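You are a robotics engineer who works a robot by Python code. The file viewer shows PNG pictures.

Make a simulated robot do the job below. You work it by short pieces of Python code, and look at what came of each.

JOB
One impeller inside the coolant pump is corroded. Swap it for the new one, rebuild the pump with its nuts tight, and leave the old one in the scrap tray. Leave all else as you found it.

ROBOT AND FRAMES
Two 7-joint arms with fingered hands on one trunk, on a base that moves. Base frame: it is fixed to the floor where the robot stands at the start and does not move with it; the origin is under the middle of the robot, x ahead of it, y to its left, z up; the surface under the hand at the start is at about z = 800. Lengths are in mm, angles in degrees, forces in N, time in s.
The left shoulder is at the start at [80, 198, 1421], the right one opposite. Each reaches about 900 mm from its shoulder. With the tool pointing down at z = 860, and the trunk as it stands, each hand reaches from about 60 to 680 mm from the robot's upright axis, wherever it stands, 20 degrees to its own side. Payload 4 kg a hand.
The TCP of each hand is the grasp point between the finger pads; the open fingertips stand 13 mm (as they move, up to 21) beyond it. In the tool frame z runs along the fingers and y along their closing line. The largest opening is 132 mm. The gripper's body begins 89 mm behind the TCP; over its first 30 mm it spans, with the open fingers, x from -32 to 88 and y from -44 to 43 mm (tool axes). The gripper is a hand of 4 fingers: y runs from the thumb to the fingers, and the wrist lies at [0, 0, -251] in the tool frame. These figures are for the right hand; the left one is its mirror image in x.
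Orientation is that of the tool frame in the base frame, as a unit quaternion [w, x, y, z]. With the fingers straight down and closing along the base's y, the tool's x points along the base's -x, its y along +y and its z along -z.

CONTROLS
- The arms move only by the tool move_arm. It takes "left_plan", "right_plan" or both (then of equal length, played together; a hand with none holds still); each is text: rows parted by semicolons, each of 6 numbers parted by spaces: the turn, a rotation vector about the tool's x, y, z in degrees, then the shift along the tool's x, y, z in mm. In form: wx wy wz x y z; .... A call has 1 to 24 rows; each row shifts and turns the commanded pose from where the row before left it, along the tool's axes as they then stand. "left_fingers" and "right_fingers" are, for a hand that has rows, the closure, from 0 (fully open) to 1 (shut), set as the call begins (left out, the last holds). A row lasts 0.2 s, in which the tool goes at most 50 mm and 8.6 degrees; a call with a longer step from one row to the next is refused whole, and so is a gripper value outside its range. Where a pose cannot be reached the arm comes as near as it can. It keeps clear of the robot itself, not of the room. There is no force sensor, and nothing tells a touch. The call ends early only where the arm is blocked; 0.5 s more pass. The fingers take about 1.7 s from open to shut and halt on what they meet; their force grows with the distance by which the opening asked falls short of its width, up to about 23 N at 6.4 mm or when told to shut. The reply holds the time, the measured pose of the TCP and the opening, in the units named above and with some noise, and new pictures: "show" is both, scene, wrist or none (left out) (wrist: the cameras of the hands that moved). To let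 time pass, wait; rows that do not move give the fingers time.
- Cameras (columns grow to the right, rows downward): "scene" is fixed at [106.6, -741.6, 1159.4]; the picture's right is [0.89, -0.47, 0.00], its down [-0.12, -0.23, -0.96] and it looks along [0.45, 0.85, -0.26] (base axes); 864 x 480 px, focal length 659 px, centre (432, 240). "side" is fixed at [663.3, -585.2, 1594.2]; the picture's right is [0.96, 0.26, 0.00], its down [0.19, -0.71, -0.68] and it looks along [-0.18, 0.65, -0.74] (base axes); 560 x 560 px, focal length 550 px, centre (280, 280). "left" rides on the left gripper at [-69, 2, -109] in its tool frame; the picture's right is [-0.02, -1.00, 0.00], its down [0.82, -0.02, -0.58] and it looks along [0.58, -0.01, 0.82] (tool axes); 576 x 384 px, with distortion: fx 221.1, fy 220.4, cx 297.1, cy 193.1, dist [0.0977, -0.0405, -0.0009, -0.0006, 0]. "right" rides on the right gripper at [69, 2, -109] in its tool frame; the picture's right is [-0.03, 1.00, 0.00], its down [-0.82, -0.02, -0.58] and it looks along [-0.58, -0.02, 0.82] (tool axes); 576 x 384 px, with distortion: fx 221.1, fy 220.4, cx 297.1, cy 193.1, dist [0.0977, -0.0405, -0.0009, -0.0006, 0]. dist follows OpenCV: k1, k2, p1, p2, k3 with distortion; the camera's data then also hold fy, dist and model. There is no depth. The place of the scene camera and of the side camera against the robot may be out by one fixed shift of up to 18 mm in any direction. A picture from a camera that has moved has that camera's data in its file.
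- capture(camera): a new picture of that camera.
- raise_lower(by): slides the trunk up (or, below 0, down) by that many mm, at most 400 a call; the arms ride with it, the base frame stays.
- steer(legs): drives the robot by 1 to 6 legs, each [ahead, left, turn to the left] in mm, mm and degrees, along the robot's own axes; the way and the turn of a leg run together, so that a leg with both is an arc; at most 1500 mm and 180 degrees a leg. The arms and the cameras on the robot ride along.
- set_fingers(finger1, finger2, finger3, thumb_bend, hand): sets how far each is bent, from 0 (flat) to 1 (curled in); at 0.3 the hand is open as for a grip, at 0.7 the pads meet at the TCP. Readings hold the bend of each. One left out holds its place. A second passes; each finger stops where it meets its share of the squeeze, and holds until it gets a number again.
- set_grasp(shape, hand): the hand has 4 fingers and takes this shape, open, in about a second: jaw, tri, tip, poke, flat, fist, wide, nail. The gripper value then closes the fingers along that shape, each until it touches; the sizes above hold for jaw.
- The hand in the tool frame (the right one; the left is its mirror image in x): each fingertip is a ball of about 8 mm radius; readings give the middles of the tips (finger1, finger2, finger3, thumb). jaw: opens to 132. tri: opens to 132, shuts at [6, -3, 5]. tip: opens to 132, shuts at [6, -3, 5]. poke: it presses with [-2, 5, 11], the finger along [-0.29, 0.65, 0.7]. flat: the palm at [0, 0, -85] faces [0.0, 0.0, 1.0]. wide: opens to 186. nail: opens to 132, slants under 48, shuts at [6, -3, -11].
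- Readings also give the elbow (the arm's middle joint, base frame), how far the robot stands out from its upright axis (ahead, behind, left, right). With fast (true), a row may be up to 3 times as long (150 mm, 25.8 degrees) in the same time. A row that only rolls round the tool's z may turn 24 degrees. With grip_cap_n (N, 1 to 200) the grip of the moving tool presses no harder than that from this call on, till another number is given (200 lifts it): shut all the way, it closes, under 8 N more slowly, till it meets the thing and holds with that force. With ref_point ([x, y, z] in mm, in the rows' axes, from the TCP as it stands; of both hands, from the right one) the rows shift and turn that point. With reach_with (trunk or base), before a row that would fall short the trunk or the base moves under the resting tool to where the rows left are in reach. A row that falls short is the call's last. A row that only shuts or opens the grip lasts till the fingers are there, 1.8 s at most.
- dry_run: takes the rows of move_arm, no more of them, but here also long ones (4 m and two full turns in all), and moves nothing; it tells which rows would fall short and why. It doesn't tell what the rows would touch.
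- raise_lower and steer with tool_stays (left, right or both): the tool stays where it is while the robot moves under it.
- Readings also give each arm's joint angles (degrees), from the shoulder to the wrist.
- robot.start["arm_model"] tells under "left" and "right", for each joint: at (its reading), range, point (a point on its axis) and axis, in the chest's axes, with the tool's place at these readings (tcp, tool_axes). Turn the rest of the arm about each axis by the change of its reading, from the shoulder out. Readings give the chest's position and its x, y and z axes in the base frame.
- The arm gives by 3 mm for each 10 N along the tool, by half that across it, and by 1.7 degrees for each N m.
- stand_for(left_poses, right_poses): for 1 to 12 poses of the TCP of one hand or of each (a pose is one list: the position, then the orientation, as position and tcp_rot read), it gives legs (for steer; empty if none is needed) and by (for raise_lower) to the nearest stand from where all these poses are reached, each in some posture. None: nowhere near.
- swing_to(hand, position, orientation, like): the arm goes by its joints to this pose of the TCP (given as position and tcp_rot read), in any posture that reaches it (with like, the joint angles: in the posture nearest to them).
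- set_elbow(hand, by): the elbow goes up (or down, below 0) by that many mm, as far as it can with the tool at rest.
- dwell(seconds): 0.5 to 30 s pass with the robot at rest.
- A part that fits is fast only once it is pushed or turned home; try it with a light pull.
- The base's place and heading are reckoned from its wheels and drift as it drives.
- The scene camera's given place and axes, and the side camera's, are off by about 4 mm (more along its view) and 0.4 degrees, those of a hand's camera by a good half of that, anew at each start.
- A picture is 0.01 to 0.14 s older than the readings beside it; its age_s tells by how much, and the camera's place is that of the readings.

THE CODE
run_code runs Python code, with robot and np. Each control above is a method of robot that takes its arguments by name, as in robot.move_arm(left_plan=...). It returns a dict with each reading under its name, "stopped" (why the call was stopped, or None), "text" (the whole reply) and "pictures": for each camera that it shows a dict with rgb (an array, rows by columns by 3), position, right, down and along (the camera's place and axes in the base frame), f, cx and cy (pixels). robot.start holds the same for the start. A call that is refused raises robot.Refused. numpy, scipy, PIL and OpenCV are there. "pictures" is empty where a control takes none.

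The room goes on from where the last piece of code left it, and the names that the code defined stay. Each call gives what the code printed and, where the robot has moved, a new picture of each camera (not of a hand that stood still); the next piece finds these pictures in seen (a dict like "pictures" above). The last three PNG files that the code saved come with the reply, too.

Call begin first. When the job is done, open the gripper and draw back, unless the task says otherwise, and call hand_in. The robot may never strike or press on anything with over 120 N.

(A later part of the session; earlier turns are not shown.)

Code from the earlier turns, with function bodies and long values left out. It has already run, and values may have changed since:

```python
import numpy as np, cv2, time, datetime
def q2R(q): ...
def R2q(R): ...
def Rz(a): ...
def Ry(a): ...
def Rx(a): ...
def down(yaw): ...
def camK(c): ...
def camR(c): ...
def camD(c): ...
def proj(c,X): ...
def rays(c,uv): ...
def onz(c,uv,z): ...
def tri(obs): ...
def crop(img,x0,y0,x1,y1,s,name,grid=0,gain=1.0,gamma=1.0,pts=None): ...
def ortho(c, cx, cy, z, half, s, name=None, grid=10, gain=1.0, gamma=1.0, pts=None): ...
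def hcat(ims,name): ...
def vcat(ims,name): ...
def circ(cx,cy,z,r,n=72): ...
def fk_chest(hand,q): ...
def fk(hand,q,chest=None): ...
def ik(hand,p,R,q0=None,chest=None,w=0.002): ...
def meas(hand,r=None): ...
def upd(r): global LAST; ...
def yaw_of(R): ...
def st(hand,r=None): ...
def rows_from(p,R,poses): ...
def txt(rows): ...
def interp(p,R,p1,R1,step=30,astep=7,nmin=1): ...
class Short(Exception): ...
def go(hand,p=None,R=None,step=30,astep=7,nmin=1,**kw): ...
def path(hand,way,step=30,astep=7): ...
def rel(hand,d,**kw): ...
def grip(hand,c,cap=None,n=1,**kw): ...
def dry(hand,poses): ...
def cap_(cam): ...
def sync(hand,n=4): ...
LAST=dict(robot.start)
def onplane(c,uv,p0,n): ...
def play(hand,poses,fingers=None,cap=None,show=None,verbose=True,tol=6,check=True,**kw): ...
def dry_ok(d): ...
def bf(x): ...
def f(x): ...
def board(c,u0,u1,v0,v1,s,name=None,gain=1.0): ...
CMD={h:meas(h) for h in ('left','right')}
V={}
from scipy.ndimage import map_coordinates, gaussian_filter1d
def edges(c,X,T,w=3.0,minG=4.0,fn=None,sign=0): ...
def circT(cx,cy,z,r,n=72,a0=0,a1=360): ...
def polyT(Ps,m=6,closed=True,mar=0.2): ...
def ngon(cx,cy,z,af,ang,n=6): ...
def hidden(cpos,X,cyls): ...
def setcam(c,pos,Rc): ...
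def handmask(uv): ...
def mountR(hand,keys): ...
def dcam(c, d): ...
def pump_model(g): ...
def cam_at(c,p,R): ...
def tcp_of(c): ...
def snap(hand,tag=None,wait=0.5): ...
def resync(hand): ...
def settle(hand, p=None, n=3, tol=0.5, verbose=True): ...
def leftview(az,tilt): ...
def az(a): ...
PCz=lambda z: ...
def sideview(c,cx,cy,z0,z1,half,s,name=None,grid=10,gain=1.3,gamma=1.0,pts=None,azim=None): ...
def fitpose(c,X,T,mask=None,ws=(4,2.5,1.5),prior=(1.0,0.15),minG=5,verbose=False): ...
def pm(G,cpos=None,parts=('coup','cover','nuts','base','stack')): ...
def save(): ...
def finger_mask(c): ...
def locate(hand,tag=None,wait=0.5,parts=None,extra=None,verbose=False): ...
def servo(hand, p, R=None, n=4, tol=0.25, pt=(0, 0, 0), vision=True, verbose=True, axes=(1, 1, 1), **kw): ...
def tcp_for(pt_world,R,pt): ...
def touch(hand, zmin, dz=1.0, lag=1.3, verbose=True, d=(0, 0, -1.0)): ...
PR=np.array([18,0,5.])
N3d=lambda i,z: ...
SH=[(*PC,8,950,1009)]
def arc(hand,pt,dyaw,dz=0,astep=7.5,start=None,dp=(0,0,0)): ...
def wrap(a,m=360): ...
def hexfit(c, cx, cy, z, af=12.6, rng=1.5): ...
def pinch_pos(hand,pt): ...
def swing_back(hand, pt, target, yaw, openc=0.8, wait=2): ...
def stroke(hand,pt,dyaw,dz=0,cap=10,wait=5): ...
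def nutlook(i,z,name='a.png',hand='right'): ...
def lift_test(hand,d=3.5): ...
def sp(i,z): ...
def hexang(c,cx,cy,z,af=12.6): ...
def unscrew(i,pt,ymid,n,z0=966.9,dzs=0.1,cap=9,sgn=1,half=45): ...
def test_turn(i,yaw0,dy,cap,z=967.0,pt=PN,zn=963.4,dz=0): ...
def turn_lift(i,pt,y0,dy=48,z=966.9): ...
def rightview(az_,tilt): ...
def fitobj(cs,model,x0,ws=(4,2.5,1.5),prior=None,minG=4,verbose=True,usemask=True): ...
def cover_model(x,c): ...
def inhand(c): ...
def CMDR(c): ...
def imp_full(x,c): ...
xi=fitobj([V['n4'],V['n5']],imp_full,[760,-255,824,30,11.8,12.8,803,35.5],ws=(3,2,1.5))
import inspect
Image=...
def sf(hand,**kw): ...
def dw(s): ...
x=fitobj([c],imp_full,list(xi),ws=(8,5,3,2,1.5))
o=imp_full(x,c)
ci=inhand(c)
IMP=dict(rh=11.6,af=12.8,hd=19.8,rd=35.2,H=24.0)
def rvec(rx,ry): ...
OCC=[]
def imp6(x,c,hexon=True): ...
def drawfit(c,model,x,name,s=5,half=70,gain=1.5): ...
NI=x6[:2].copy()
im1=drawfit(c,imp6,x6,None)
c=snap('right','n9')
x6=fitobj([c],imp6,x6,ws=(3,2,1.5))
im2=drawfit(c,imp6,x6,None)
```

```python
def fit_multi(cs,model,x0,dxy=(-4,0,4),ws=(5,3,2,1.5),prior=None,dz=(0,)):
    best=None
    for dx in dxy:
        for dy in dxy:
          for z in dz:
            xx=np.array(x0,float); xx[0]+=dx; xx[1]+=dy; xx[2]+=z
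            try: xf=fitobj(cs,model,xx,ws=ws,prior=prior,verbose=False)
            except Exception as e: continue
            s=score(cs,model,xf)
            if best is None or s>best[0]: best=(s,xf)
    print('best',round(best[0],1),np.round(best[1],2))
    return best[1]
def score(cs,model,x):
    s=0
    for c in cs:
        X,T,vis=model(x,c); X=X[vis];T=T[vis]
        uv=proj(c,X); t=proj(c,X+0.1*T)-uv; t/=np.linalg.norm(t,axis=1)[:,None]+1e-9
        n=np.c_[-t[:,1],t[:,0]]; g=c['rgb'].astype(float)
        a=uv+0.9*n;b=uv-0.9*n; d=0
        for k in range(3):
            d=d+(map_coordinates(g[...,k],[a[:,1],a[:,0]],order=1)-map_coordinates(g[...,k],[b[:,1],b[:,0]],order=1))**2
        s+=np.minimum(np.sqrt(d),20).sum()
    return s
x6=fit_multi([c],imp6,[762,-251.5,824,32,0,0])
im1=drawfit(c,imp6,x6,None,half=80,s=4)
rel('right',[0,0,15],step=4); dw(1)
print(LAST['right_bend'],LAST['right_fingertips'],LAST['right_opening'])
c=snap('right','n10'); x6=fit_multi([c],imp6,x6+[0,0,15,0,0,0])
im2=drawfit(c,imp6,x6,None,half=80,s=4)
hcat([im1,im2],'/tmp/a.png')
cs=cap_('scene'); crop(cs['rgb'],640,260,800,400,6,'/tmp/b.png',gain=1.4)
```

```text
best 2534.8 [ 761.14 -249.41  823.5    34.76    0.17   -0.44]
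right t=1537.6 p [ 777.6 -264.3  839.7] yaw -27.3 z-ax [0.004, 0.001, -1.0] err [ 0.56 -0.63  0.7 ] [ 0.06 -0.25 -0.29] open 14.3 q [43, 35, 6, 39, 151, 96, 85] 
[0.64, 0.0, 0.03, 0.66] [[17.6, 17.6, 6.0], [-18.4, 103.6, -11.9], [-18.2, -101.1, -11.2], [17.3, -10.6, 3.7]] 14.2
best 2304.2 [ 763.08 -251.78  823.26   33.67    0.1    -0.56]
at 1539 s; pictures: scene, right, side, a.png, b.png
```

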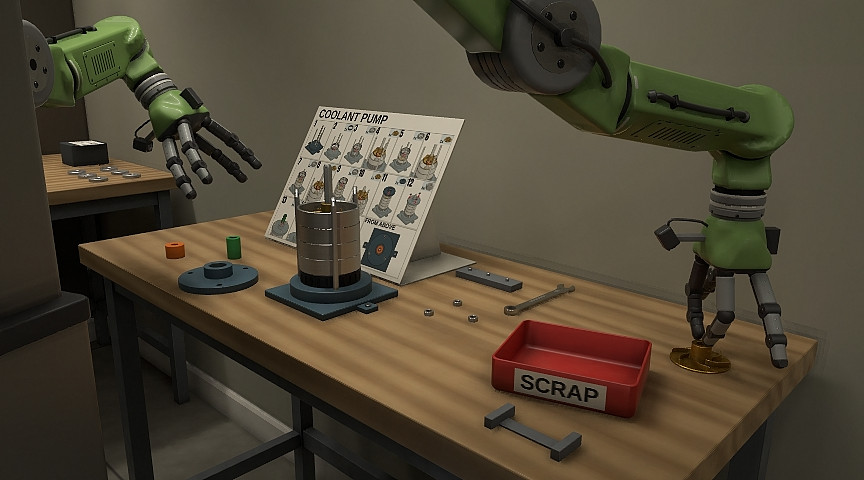

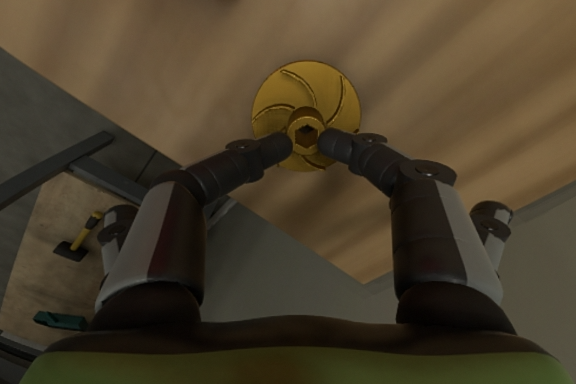

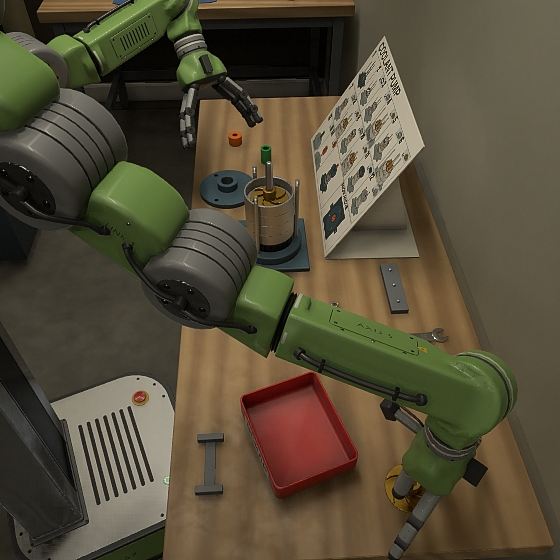

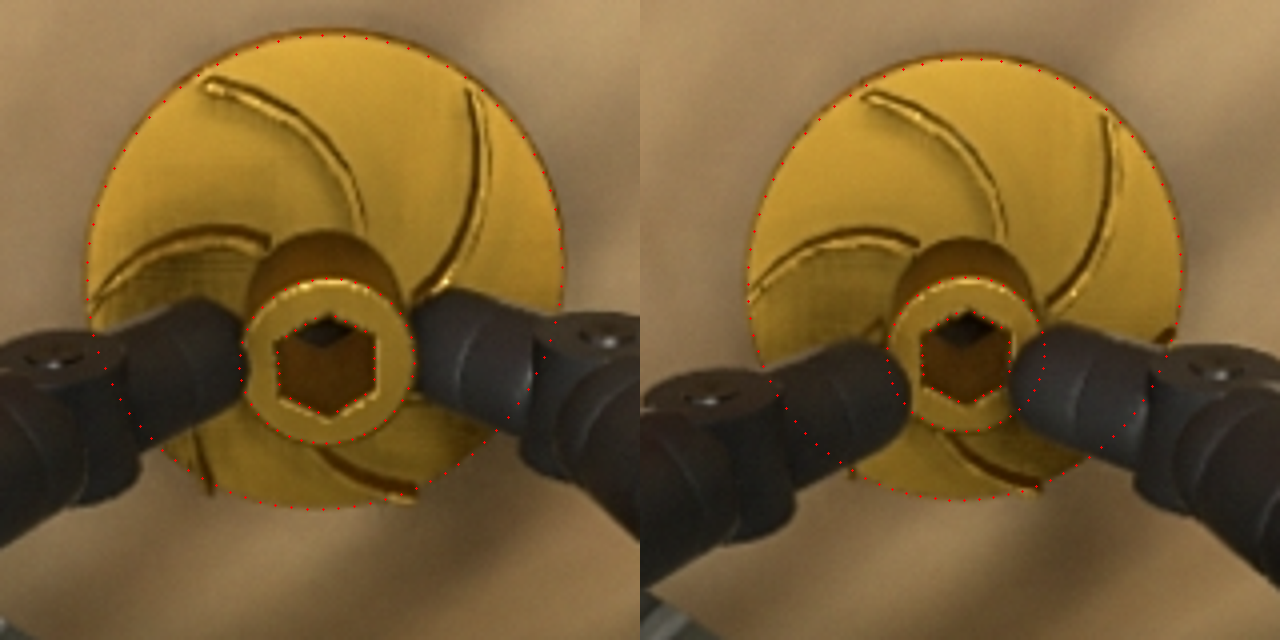

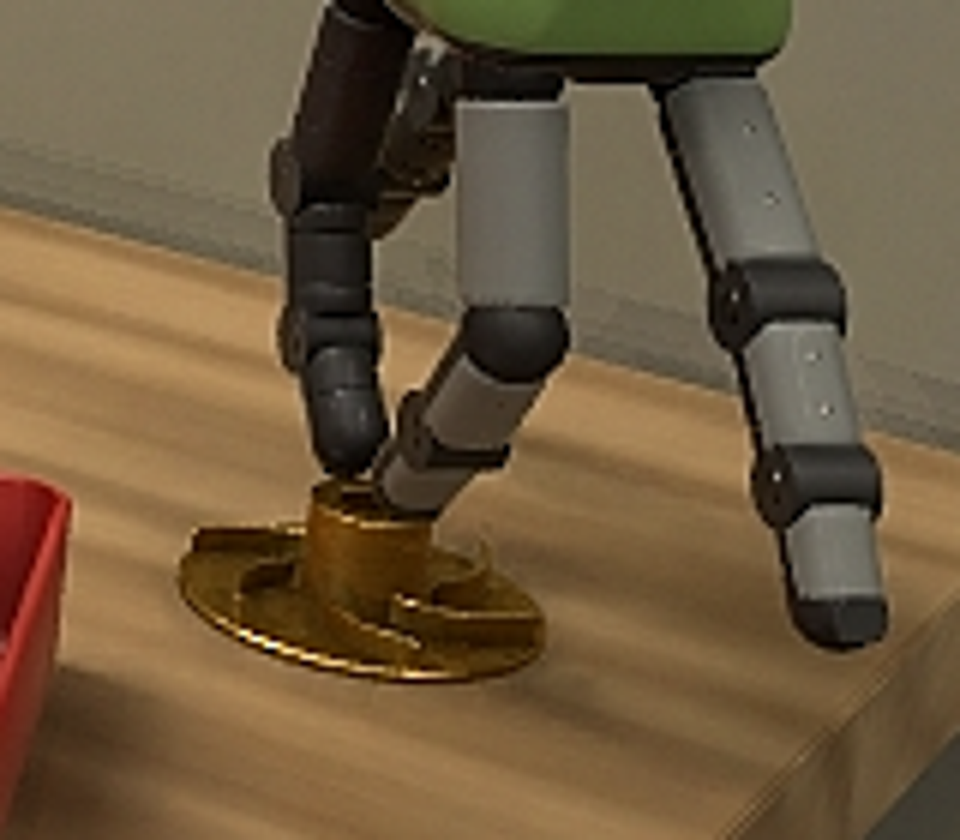

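```python
sf('right',finger1=0.55,thumb_bend=0.55)
rel('right',[0,0,25])
upd(robot.set_grasp(shape='jaw',hand='right'))
def lean(yaw,th): return down(yaw)@Ry(-th)
print(np.round(lean(0,22),2))
NI=np.array([763.0,-251.8]); R=lean(-27,22)
go('right',tcp_for([*NI,850],R,PR),R,fingers=0.62)
dw(1)
go('right',tcp_for([*NI,833],R,PR),R); settle('right',tcp_for([*NI,833],R,PR))
c=snap('right','n11'); x6=fit_multi([c],imp6,[*NI,823.5,33,0,0],dxy=(-2,2))
print(LAST['right_fingertips'],pinch_pos('right',PR))
drawfit(c,imp6,x6,'/tmp/a.png',half=80,s=4)
cs=cap_('scene'); crop(cs['rgb'],620,200,800,400,5,'/tmp/b.png',gain=1.4)
```

```text
right t=1541.1 p [ 776.2 -263.9  864.6] yaw -27.3 z-ax [0.004, 0.001, -1.0] err [-0.84 -0.23  0.6 ] [ 0.06 -0.25 -0.29] open 44.4 q [43, 31, 11, 44, 148, 102, 82] 
[[-0.93  0.    0.37]
 [ 0.    1.    0.  ]
 [-0.37  0.   -0.93]]
right t=1543.2 p [ 775.2 -257.4  863.3] yaw -27.3 z-ax [0.332, -0.174, -0.927] err [-1.    1.13  1.92] [-0.09  0.07 -0.36] open 75.9 q [37, 11, 15, 66, 144, 87, 96] 
right t=1545.0 p [ 775.4 -257.5  845.5] yaw -27.4 z-ax [0.33, -0.173, -0.928] err [-0.8   1.03  1.12] [-0.04  0.18 -0.47] open 49.9 q [38, 12, 13, 63, 145, 83, 98] 
right t=1546.5 p [ 776.5 -258.4  844.6] yaw -27.3 z-ax [0.33, -0.173, -0.928] err [0.3  0.13 0.22] [-0.06  0.18 -0.36] open 49.9 q [38, 12, 13, 63, 145, 82, 98] 
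best 2452.6 [ 759.5  -249.6   825.93   37.42    0.54    0.88]
[[17.3, 33.3, 5.1], [-17.8, 32.9, 5.2], [-17.9, -32.6, 5.2], [18.3, -34.0, 6.1]] [ 763.31 -251.6   833.26]
at 1547 s; pictures: scene, right, side, a.png, b.png
```

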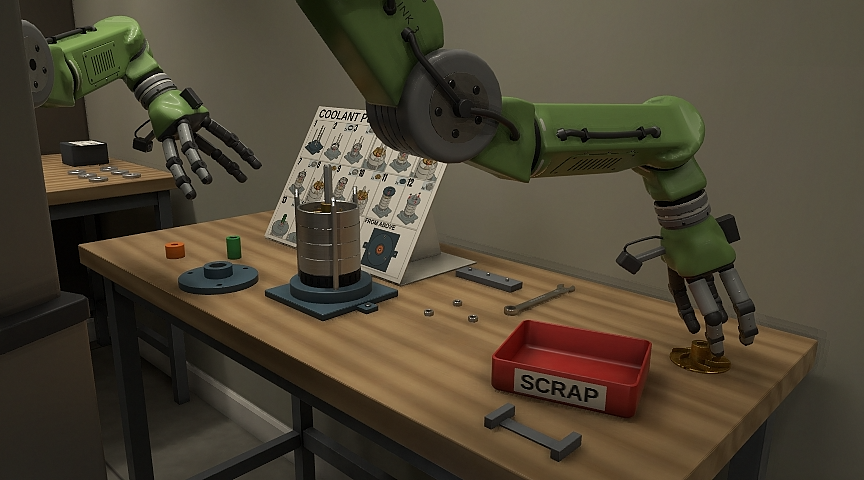

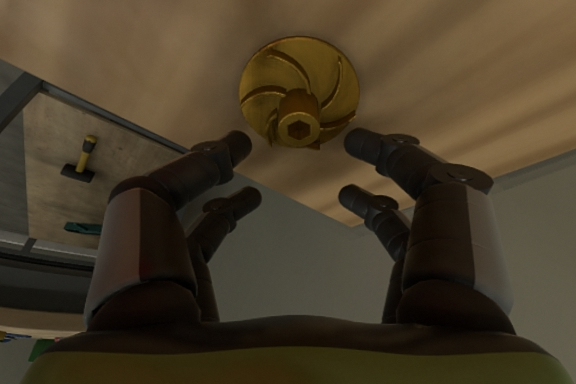

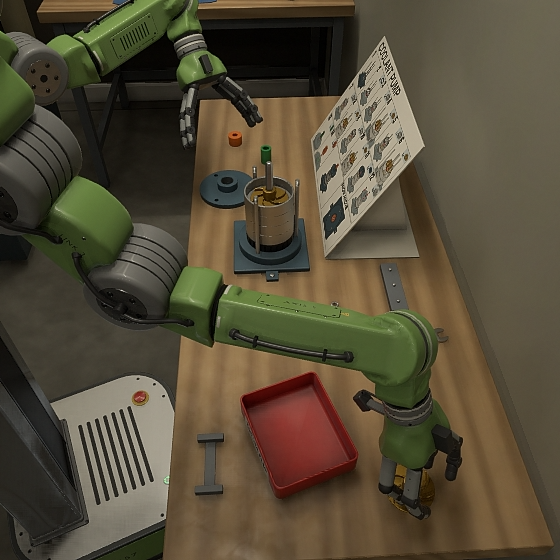

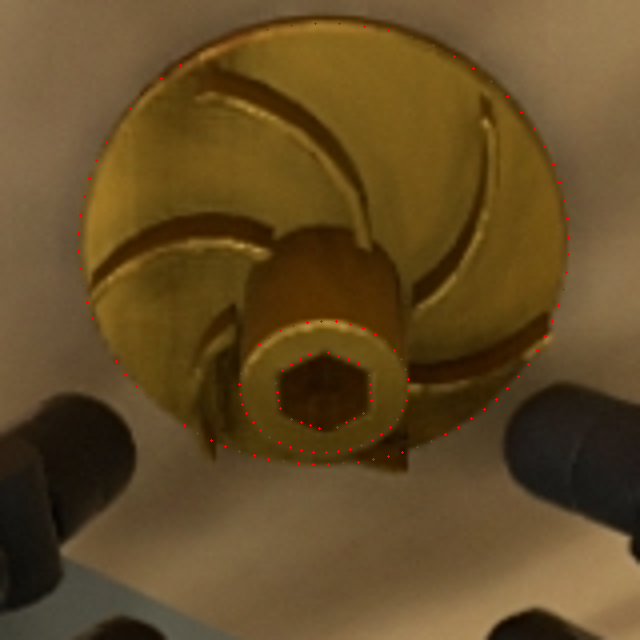

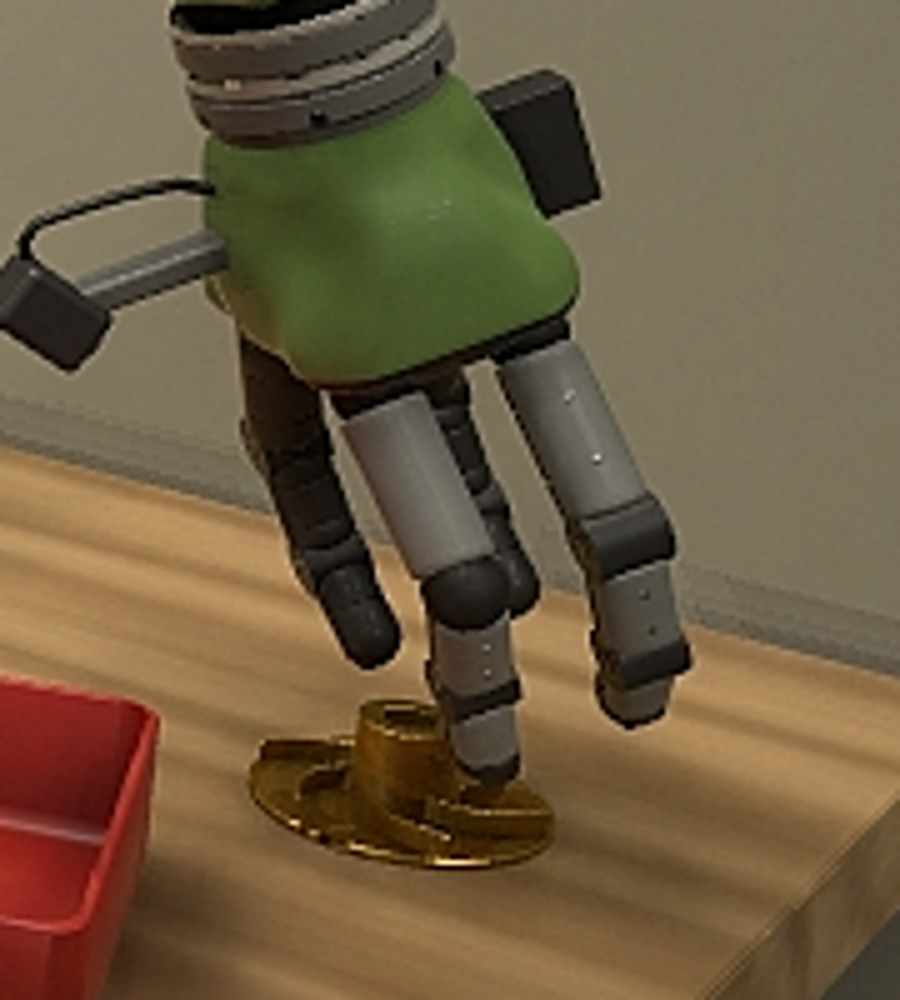

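```python
NI=np.array([760.5,-250.2])
go('right',tcp_for([*NI,824],R,PR),R,fingers=0.68); settle('right',tcp_for([*NI,824],R,PR))
c=snap('right','n12'); x6=fit_multi([c],imp6,x6,dxy=(0,))
print(LAST['right_fingertips'],pinch_pos('right',PR))
for k in range(11):
    rel('right',[0,0,-1],verbose=False)
    p,Rm=meas('right')
    print(k,np.round(CMD['right'][0][2]-p[2],2),np.round(pinch_pos('right',PR),1),LAST['right_fingertips'][0],LAST['right_fingertips'][3])
    if k>2 and p[2]-CMD['right'][0][2]>2.0: break
c=snap('right','n13'); x6=fit_multi([c],imp6,x6,dxy=(0,))
drawfit(c,imp6,x6,'/tmp/a.png',half=80,s=4)
cs=cap_('scene'); crop(cs['rgb'],650,290,770,390,8,'/tmp/b.png',gain=1.4)
```

```text
right t=1547.7 p [ 775.3 -257.6  835.6] yaw -27.3 z-ax [0.332, -0.174, -0.927] err [ 1.6  -0.67  0.22] [-0.09  0.07 -0.36] open 42.3 q [38, 13, 12, 62, 146, 81, 99] 
right t=1550.7 p [ 773.8 -255.3  836.4] yaw -27.4 z-ax [0.331, -0.174, -0.927] err [0.1  1.63 1.02] [-0.07  0.07 -0.47] open 43.0 q [37, 12, 12, 63, 145, 81, 99] 
best 2154.0 [ 759.17 -248.92  826.51   37.66    0.04    1.44]
[[18.5, 28.7, 5.3], [-18.0, 29.4, 5.3], [-17.5, -29.2, 4.7], [18.1, -29.1, 5.2]] [ 760.41 -248.6   824.96]
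0 -1.32 [ 760.6 -249.   824.4] [18.5, 28.7, 5.3] [18.1, -29.1, 5.2]
1 -1.02 [ 761.7 -248.2  823.1] [18.5, 28.7, 5.3] [18.1, -29.1, 5.2]
2 -1.52 [ 760.5 -247.3  822.6] [18.5, 28.7, 5.3] [18.1, -29.1, 5.2]
3 -1.02 [ 759.4 -247.6  821.1] [18.5, 28.7, 5.3] [18.1, -29.1, 5.2]
4 -1.22 [ 761.8 -248.2  820.3] [18.5, 28.7, 5.3] [18.1, -29.1, 5.2]
5 -0.02 [ 759.6 -249.3  818.1] [18.5, 28.7, 5.3] [18.1, -29.1, 5.2]
6 -1.52 [ 760.8 -248.8  818.5] [18.5, 28.7, 5.3] [18.1, -29.1, 5.2]
7 -0.92 [ 761.4 -248.   817. ] [18.5, 28.7, 5.3] [18.1, -29.1, 5.2]
8 -1.72 [ 759.9 -248.1  816.7] [18.5, 28.7, 5.3] [19.5, -29.1, 6.3]
9 -1.52 [ 760.2 -248.3  815.6] [18.7, 28.3, 4.9] [17.3, -28.2, 4.4]
10 -1.22 [ 759.9 -248.3  814.3] [17.7, 29.3, 5.5] [17.3, -28.2, 4.4]
best 1938.3 [ 757.92 -248.85  826.28   37.02    2.21   -1.17]
at 1558 s; pictures: scene, right, side, a.png, b.png
```

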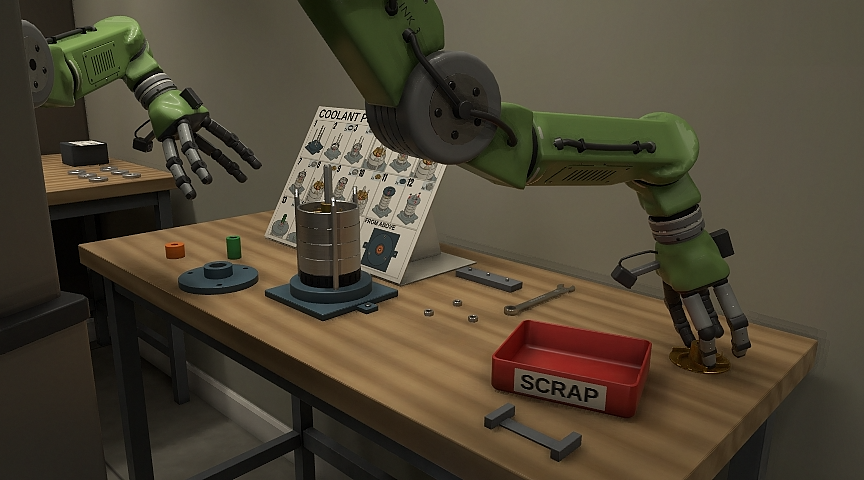

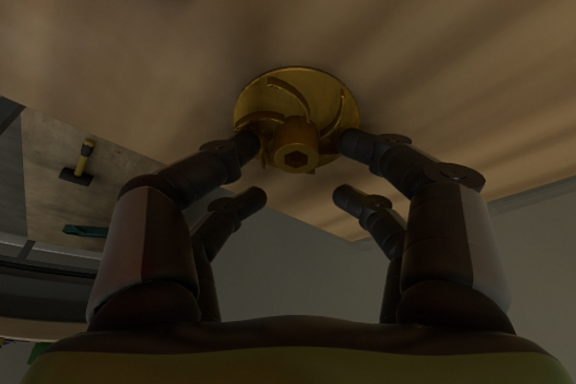

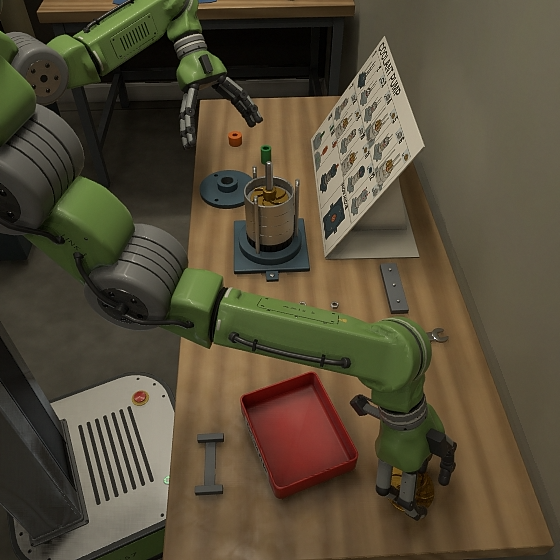

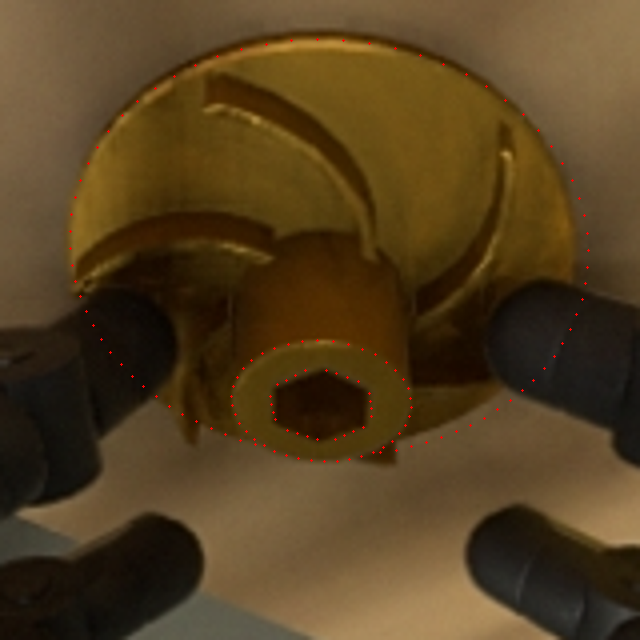

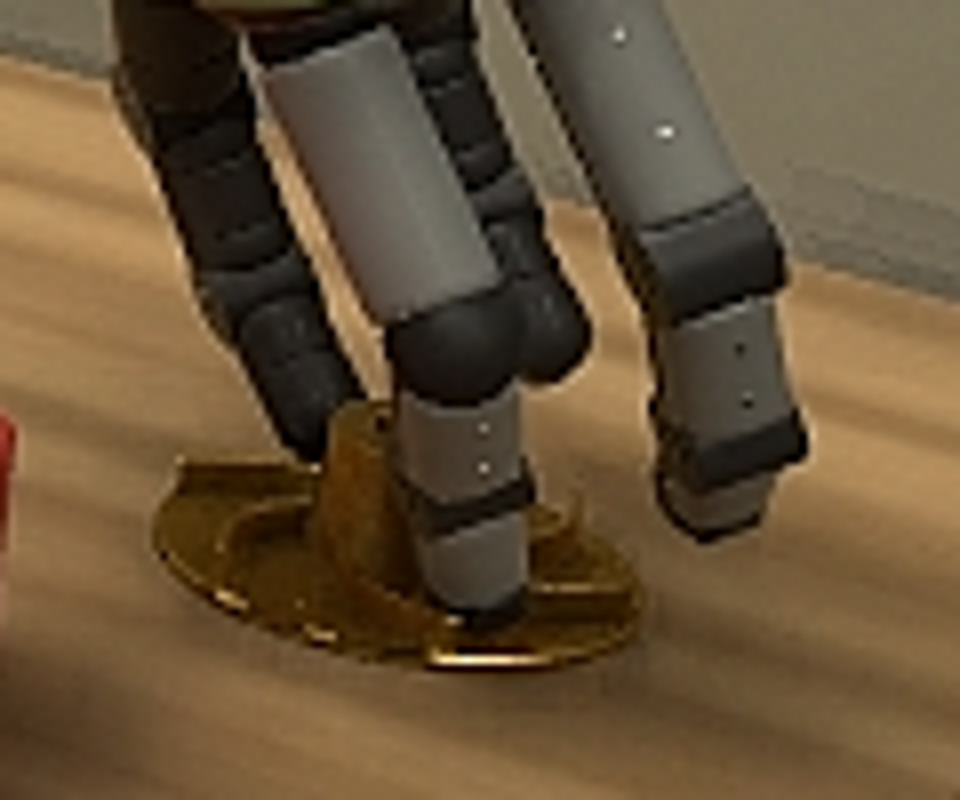

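```python
NI=np.array([759.0,-249.0])
go('right',tcp_for([*NI,817.0],R,PR),R); settle('right',tcp_for([*NI,817.0],R,PR))
grip('right',1.0,cap=14,n=8)
print(LAST['right_fingertips'],pinch_pos('right',PR))
c=snap('right','n14'); x6=fit_multi([c],imp6,x6,dxy=(0,)); im1=drawfit(c,imp6,x6,None,half=80,s=4)
rel('right',[0,0,15],step=4); dw(1)
print(LAST['right_fingertips'],pinch_pos('right',PR))
c=snap('right','n15'); x6=fit_multi([c],imp6,x6+[0,0,15,0,0,0],dxy=(-2,2),dz=(0,-15)); im2=drawfit(c,imp6,x6,None,half=80,s=4)
hcat([im1,im2],'/tmp/a.png')
cs=cap_('scene'); crop(cs['rgb'],650,290,770,390,8,'/tmp/b.png',gain=1.4)
```

```text
right t=1558.3 p [ 772.2 -254.   828.1] yaw -27.3 z-ax [0.33, -0.173, -0.928] err [-0.    1.73 -0.28] [-0.06  0.18 -0.36] open 42.1 q [37, 13, 11, 62, 146, 80, 100] 
right t=1561.3 p [ 772.4 -253.8  827.5] yaw -27.3 z-ax [0.332, -0.174, -0.927] err [ 0.2   1.93 -0.88] [-0.09  0.07 -0.36] open 41.4 q [37, 13, 11, 61, 146, 79, 100] 
right t=1563.7 p [ 772.4 -253.9  827.8] yaw -27.3 z-ax [0.33, -0.171, -0.928] err [ 0.2   1.83 -0.58] [ 0.05  0.15 -0.34] open 14.1 q [37, 13, 11, 62, 146, 79, 100] 
[[18.3, 15.5, 2.9], [-18.1, 3.6, 5.1], [-18.6, -6.6, 4.8], [19.3, -18.1, 3.5]] [ 759.21 -247.09  816.46]
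best 1844.3 [ 756.48 -247.52  826.32   43.14    2.42   -1.52]
right t=1565.5 p [ 773.  -254.8  841.3] yaw -27.3 z-ax [0.332, -0.174, -0.927] err [ 0.8   0.93 -2.08] [-0.09  0.07 -0.36] open 13.4 q [37, 12, 13, 64, 145, 82, 98] 
[[18.5, 15.7, 5.0], [-18.1, 2.7, 5.5], [-18.6, -6.6, 4.8], [18.9, -17.5, 4.2]] [ 759.83 -248.01  830.03]
best 1769.4 [ 759.27 -248.58  838.39   28.02    0.51    4.99]
at 1567 s; pictures: scene, right, side, a.png, b.png
```

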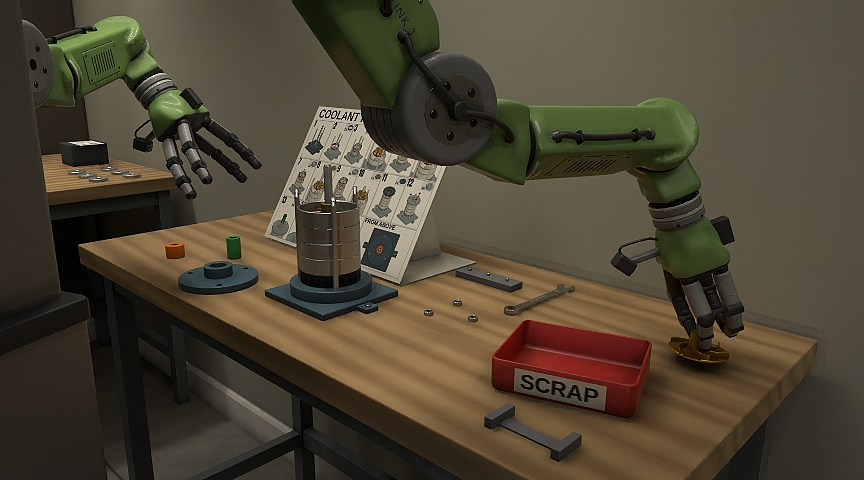

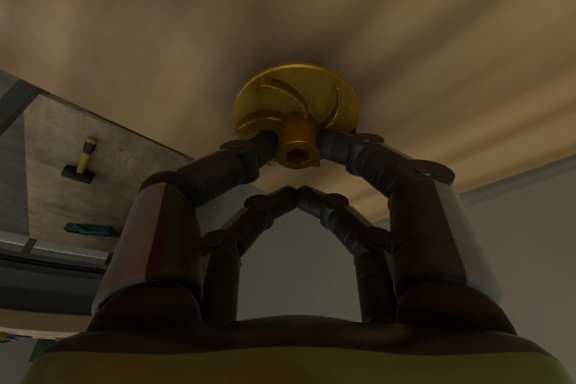

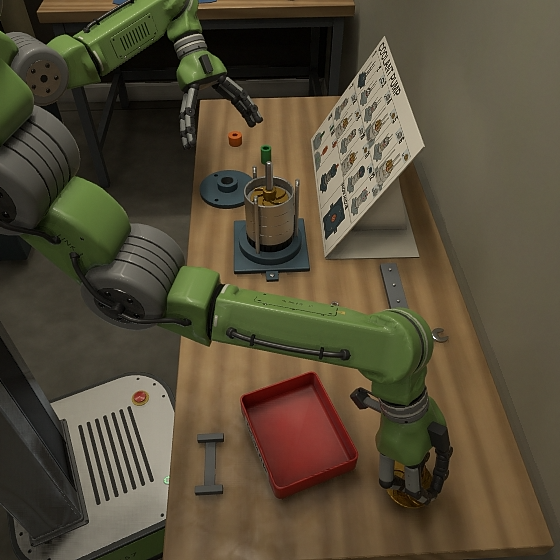

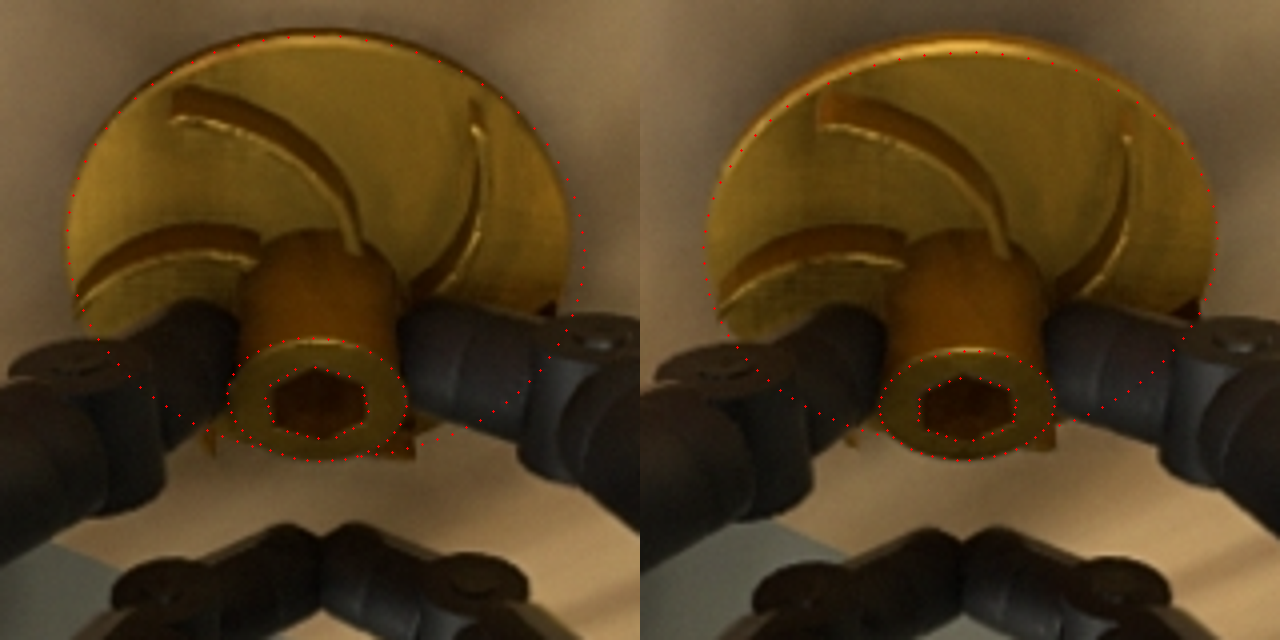

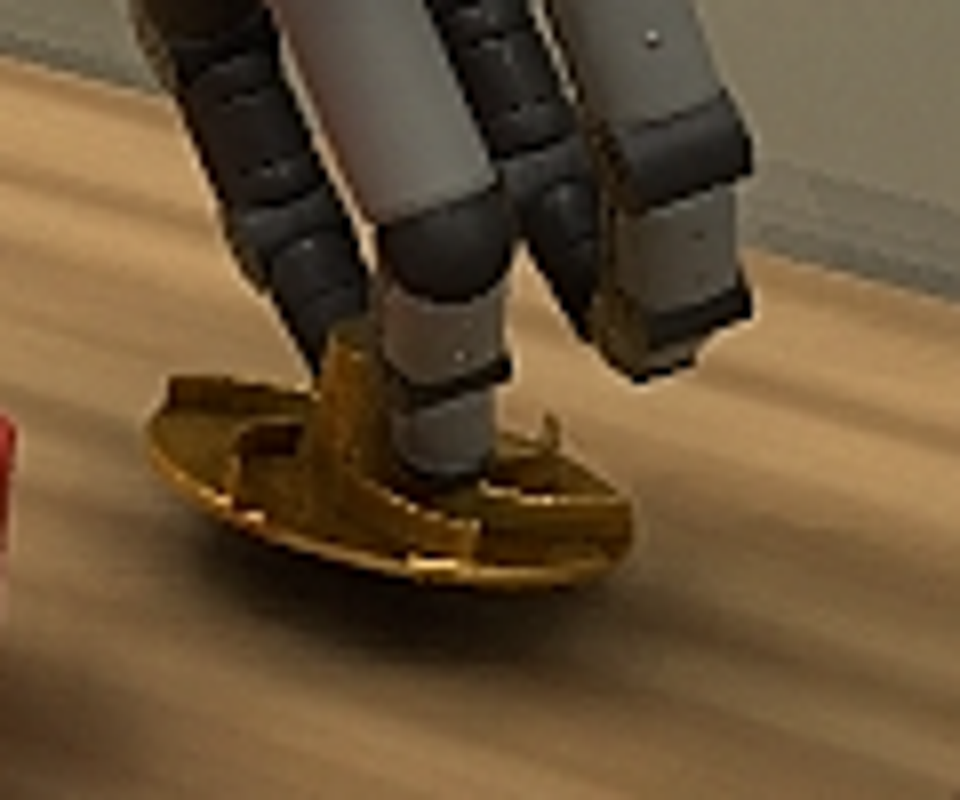

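```python
def finger_caps(c):
    # capsules (a,b,r) of the fingers in world coordinates, rough
    p,Rm=tcp_of(c); caps=[]
    for t in c['tips']:
        t=np.array(t,float); s=np.sign(t[1]) if abs(t[1])>1e-3 else 1
        y=abs(t[1]); dip=np.array([t[0],s*(y+17.5-0.18*max(y-18,0)),t[2]-17-0.1*max(y-18,0)]); pip=np.array([t[0],s*(47.5+0.3*(y-17.7)),-45]); mcp=np.array([t[0],s*35,-85])
        for a,b,r in((t,dip,10.0),(dip,pip,12.5),(pip,mcp,14)):
            caps.append((p+Rm@a,p+Rm@b,r))
    return caps
def occl(cpos,X,caps):
    out=np.zeros(len(X),bool); d=X-cpos; L=np.linalg.norm(d,axis=1); d=d/L[:,None]
    for a,b,r in caps:
        for s in np.linspace(0,1,7):
            q=a+(b-a)*s-cpos; t=np.clip(d@q,0,L); out|=(np.linalg.norm(q-d*t[:,None],axis=1)<r)&(t<L-0.5)
    return out
def impM(x,c,S=None,parts=(1,1,1,1,1)):
    S=S or IMP
    cx,cy,cz,ang,rx,ry=x[:6]
    Rm=rvec(rx,ry); o=np.array([cx,cy,cz]); cp=Rm.T@(c['position']-o)
    rh,hd,rd,H=S['rh'],S['hd'],S['rd'],S['H']
    X1,T1=circT(0,0,0,rh,n=40)
    X2,T2=polyT(ngon(0,0,0,S['af'],ang),m=4,mar=0.2)
    X3,T3=circT(0,0,-hd,rd,n=90)
    front=((cp[:2]-X3[:,:2])*X3[:,:2]).sum(1)/rd
    X3[:,2]=-hd-(H-hd)*(front>0)
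    X4,T4=circT(0,0,-hd,rh,n=40)
    D=np.hypot(*cp[:2]); a0=np.arctan2(cp[1],cp[0]); da=np.arccos(min(rh/D,1))
    zs=np.linspace(-2,-12,6)
    X5=np.array([[rh*np.cos(a0+s*da),rh*np.sin(a0+s*da),z] for s in(-1,1) for z in zs]); T5=np.tile([0,0,1.],(12,1))
    v1=np.full(40,bool(parts[0])); v2=np.full(24,bool(parts[1]))
    v3=~hidden(cp,X3+(0,0,0.1),[(0,0,rh+1.0,-hd,-0.1)])&bool(parts[2])
    v4=(((cp[:2]-X4[:,:2])*X4[:,:2]).sum(1)/rh/D>0.35)&bool(parts[3])
    v5=np.full(12,bool(parts[4]))
    X=np.vstack([X1,X2,X3,X4,X5]);T=np.vstack([T1,T2,T3,T4,T5]);vis=np.r_[v1,v2,v3,v4,v5]
    Xw=X@Rm.T+o
    if 'tips' in c and c.get('tips') is not None:
        if 'occ_cache' not in c or c['occ_cache'][0] is not c['position']: c['occ_cache']=(c['position'],finger_caps(c))
        vis&=~occl(c['position'],Xw,c['occ_cache'][1])
    if OCC: vis&=~hidden(c['position'],Xw,OCC)
    return Xw,T@Rm.T,vis
print(V['n8']['tips'])
keys=['n6','n7','n8','n11','n12','n13']
init={'n6':[759.2,-256.5,823.3,33.9],'n7':[761,-255.5,822.9,32],'n8':[760.2,-256.2,823.5,31.8],'n11':[759.5,-249.6,825.9,37.4],'n12':[759.2,-248.9,826.5,37.6],'n13':[758.5,-248.9,826.3,37]}
def bund(x,c):
    i=[V[k] is c for k in keys].index(True)
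    S=dict(rh=x[0],af=x[1],hd=x[2],H=x[3],rd=35.6)
    return impM(list(x[4+4*i:8+4*i])+[0,0],c,S)
x0=[11.6,12.8,20,23.5]+sum([init[k] for k in keys],[])
import time;t0=time.time()
xb=fitobj([V[k] for k in keys],bund,x0,ws=(3,2,1.5,1.2),usemask=False)
print(time.time()-t0)
ims_=[drawfit(V[k],bund,xb,None,half=75,s=3) for k in keys]
vcat([hcat(ims_[:3],'/tmp/t1.png') or Image.open('/tmp/t1.png'),hcat(ims_[3:],'/tmp/t2.png') or Image.open('/tmp/t2.png')],'/tmp/a.png')
```

```text
[[  17.8   31.2    5.5]
 [ -18.4  103.6  -11.9]
 [ -18.2 -101.1  -11.2]
 [  19.8  -26.6    2. ]]
fit [  12.07   12.75   20.75   22.66  760.03 -256.67  822.25   32.28  761.8  -255.67  821.85   31.51  761.04 -256.35  822.69   32.8   761.8  -250.8   823.27
   33.06  762.1  -250.61  823.11   33.21  761.02 -250.59  823.15   29.18] n [162, 142, 143, 143, 132, 122] cost/pt 0.66
86.3580071926117
at 1567 s; pictures: t1.png, t2.png, a.png
```

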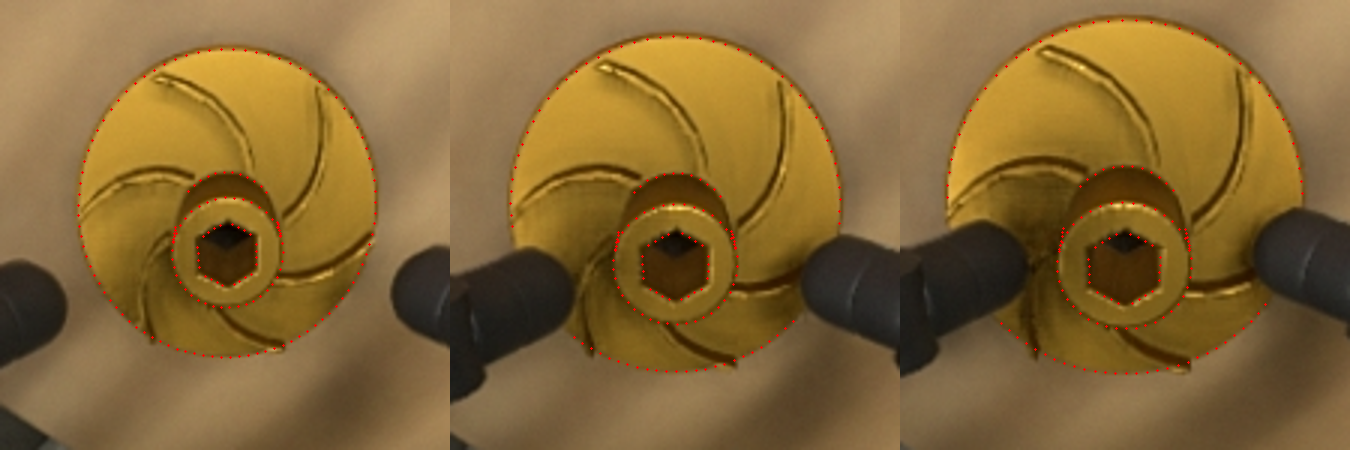

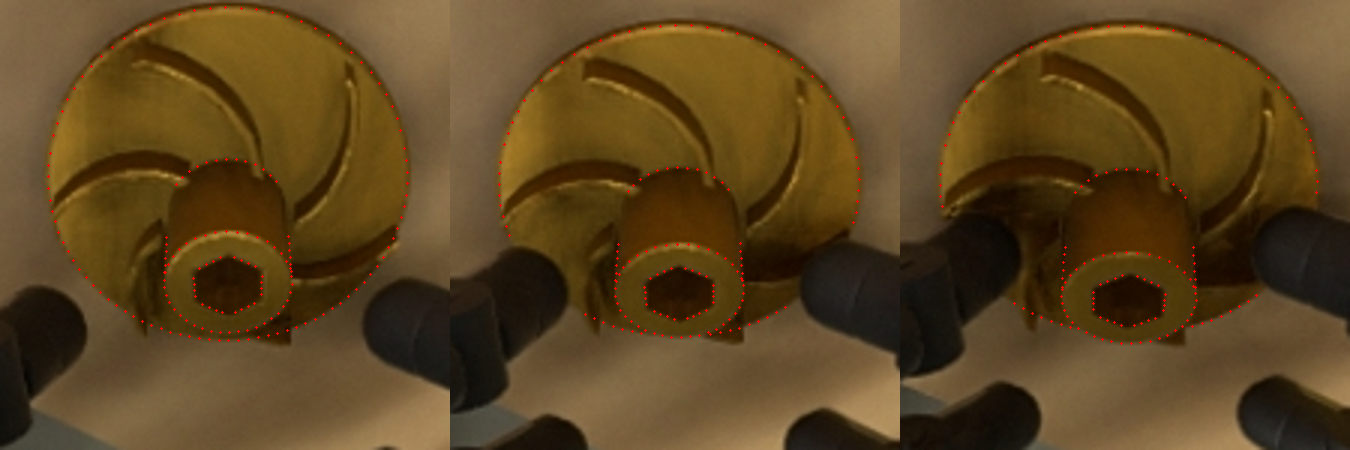

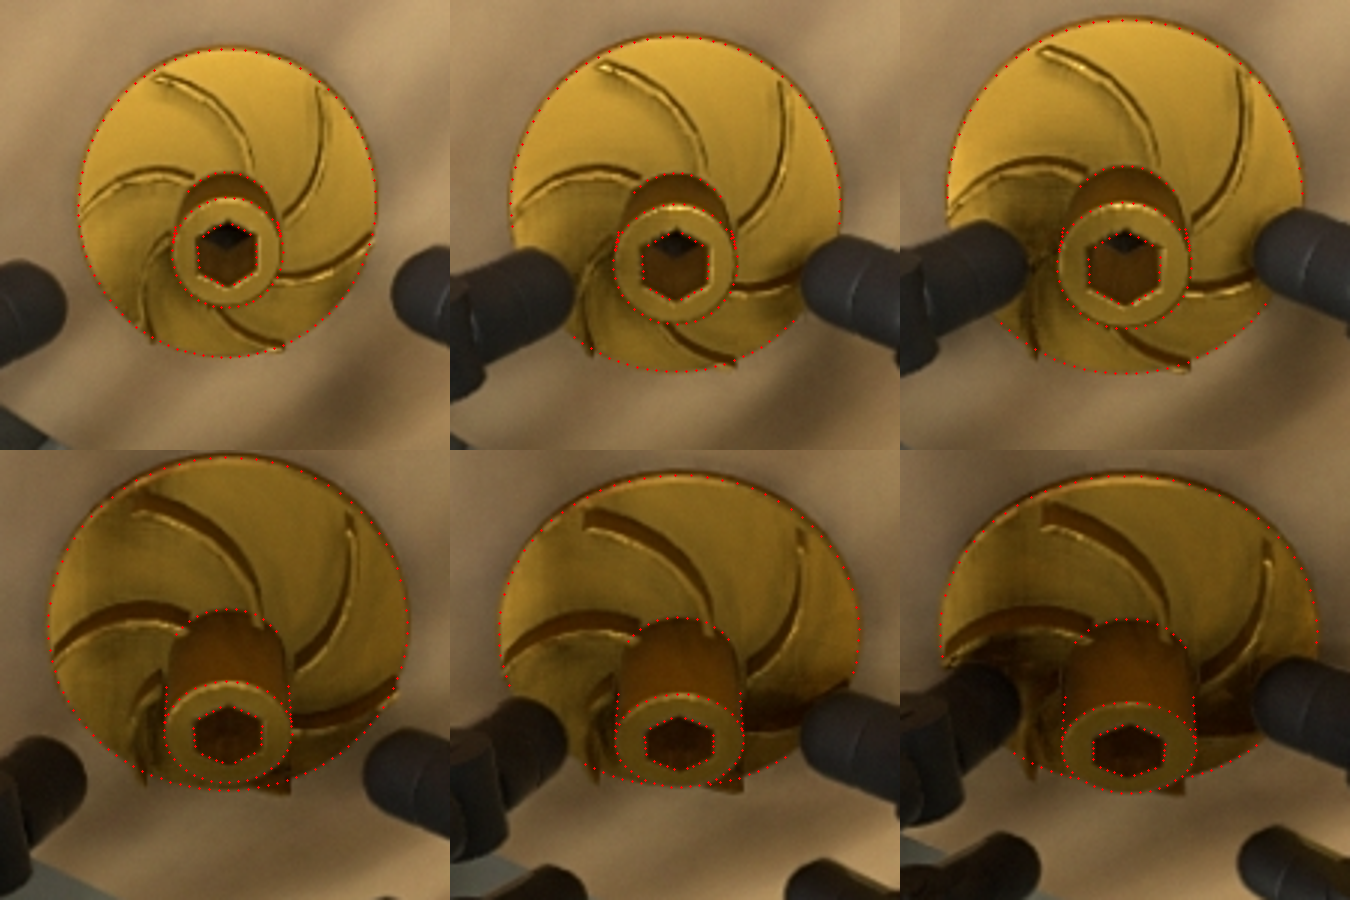

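```python
IMP.update(rh=12.05,af=12.75,hd=20.75,H=22.8,rd=35.6)
_occl=occl
_oc={}
def occl(cpos,X,caps):
    key=(id(caps),len(X),tuple(np.round(X[0]/1.5)),tuple(np.round(X[len(X)//2]/1.5)))
    if key not in _oc:
        if len(_oc)>3000:_oc.clear()
        _oc[key]=(_occl(cpos,X,caps),caps)
    return _oc[key][0]
t0=time.time()
x6=fit_multi([V['n14']],impM,[760,-249.5,823,33,0,0],dxy=(0,),ws=(4,3,2,1.5)); im1=drawfit(V['n14'],impM,x6,None,half=75,s=3)
x6=fit_multi([V['n15']],impM,[761,-249.5,836,33,2,4],dxy=(0,),ws=(4,3,2,1.5)); im2=drawfit(V['n15'],impM,x6,None,half=75,s=3)
print(time.time()-t0)
dw(10)
c=snap('right','n16'); x6=fit_multi([c],impM,x6,dxy=(0,),ws=(4,3,2,1.5)); im3=drawfit(c,impM,x6,None,half=75,s=3)
print(LAST['right_fingertips'],pinch_pos('right',PR))
hcat([im1,im2,im3],'/tmp/a.png')
cs=cap_('scene'); crop(cs['rgb'],650,290,770,390,8,'/tmp/b.png',gain=1.4)
```

```text
best 2174.0 [ 759.64 -249.08  823.29   35.72    0.05    0.4 ]
best 2047.4 [ 760.98 -249.52  836.71   28.67    1.24    6.05]
1.2760047912597656
best 2024.9 [ 760.94 -249.67  836.65   34.5     1.55    5.86]
[[18.5, 15.7, 5.0], [-18.1, 2.7, 5.5], [-18.6, -6.6, 4.8], [18.9, -17.5, 4.2]] [ 759.83 -248.01  830.03]
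at 1577 s; pictures: scene, side, a.png, b.png
```

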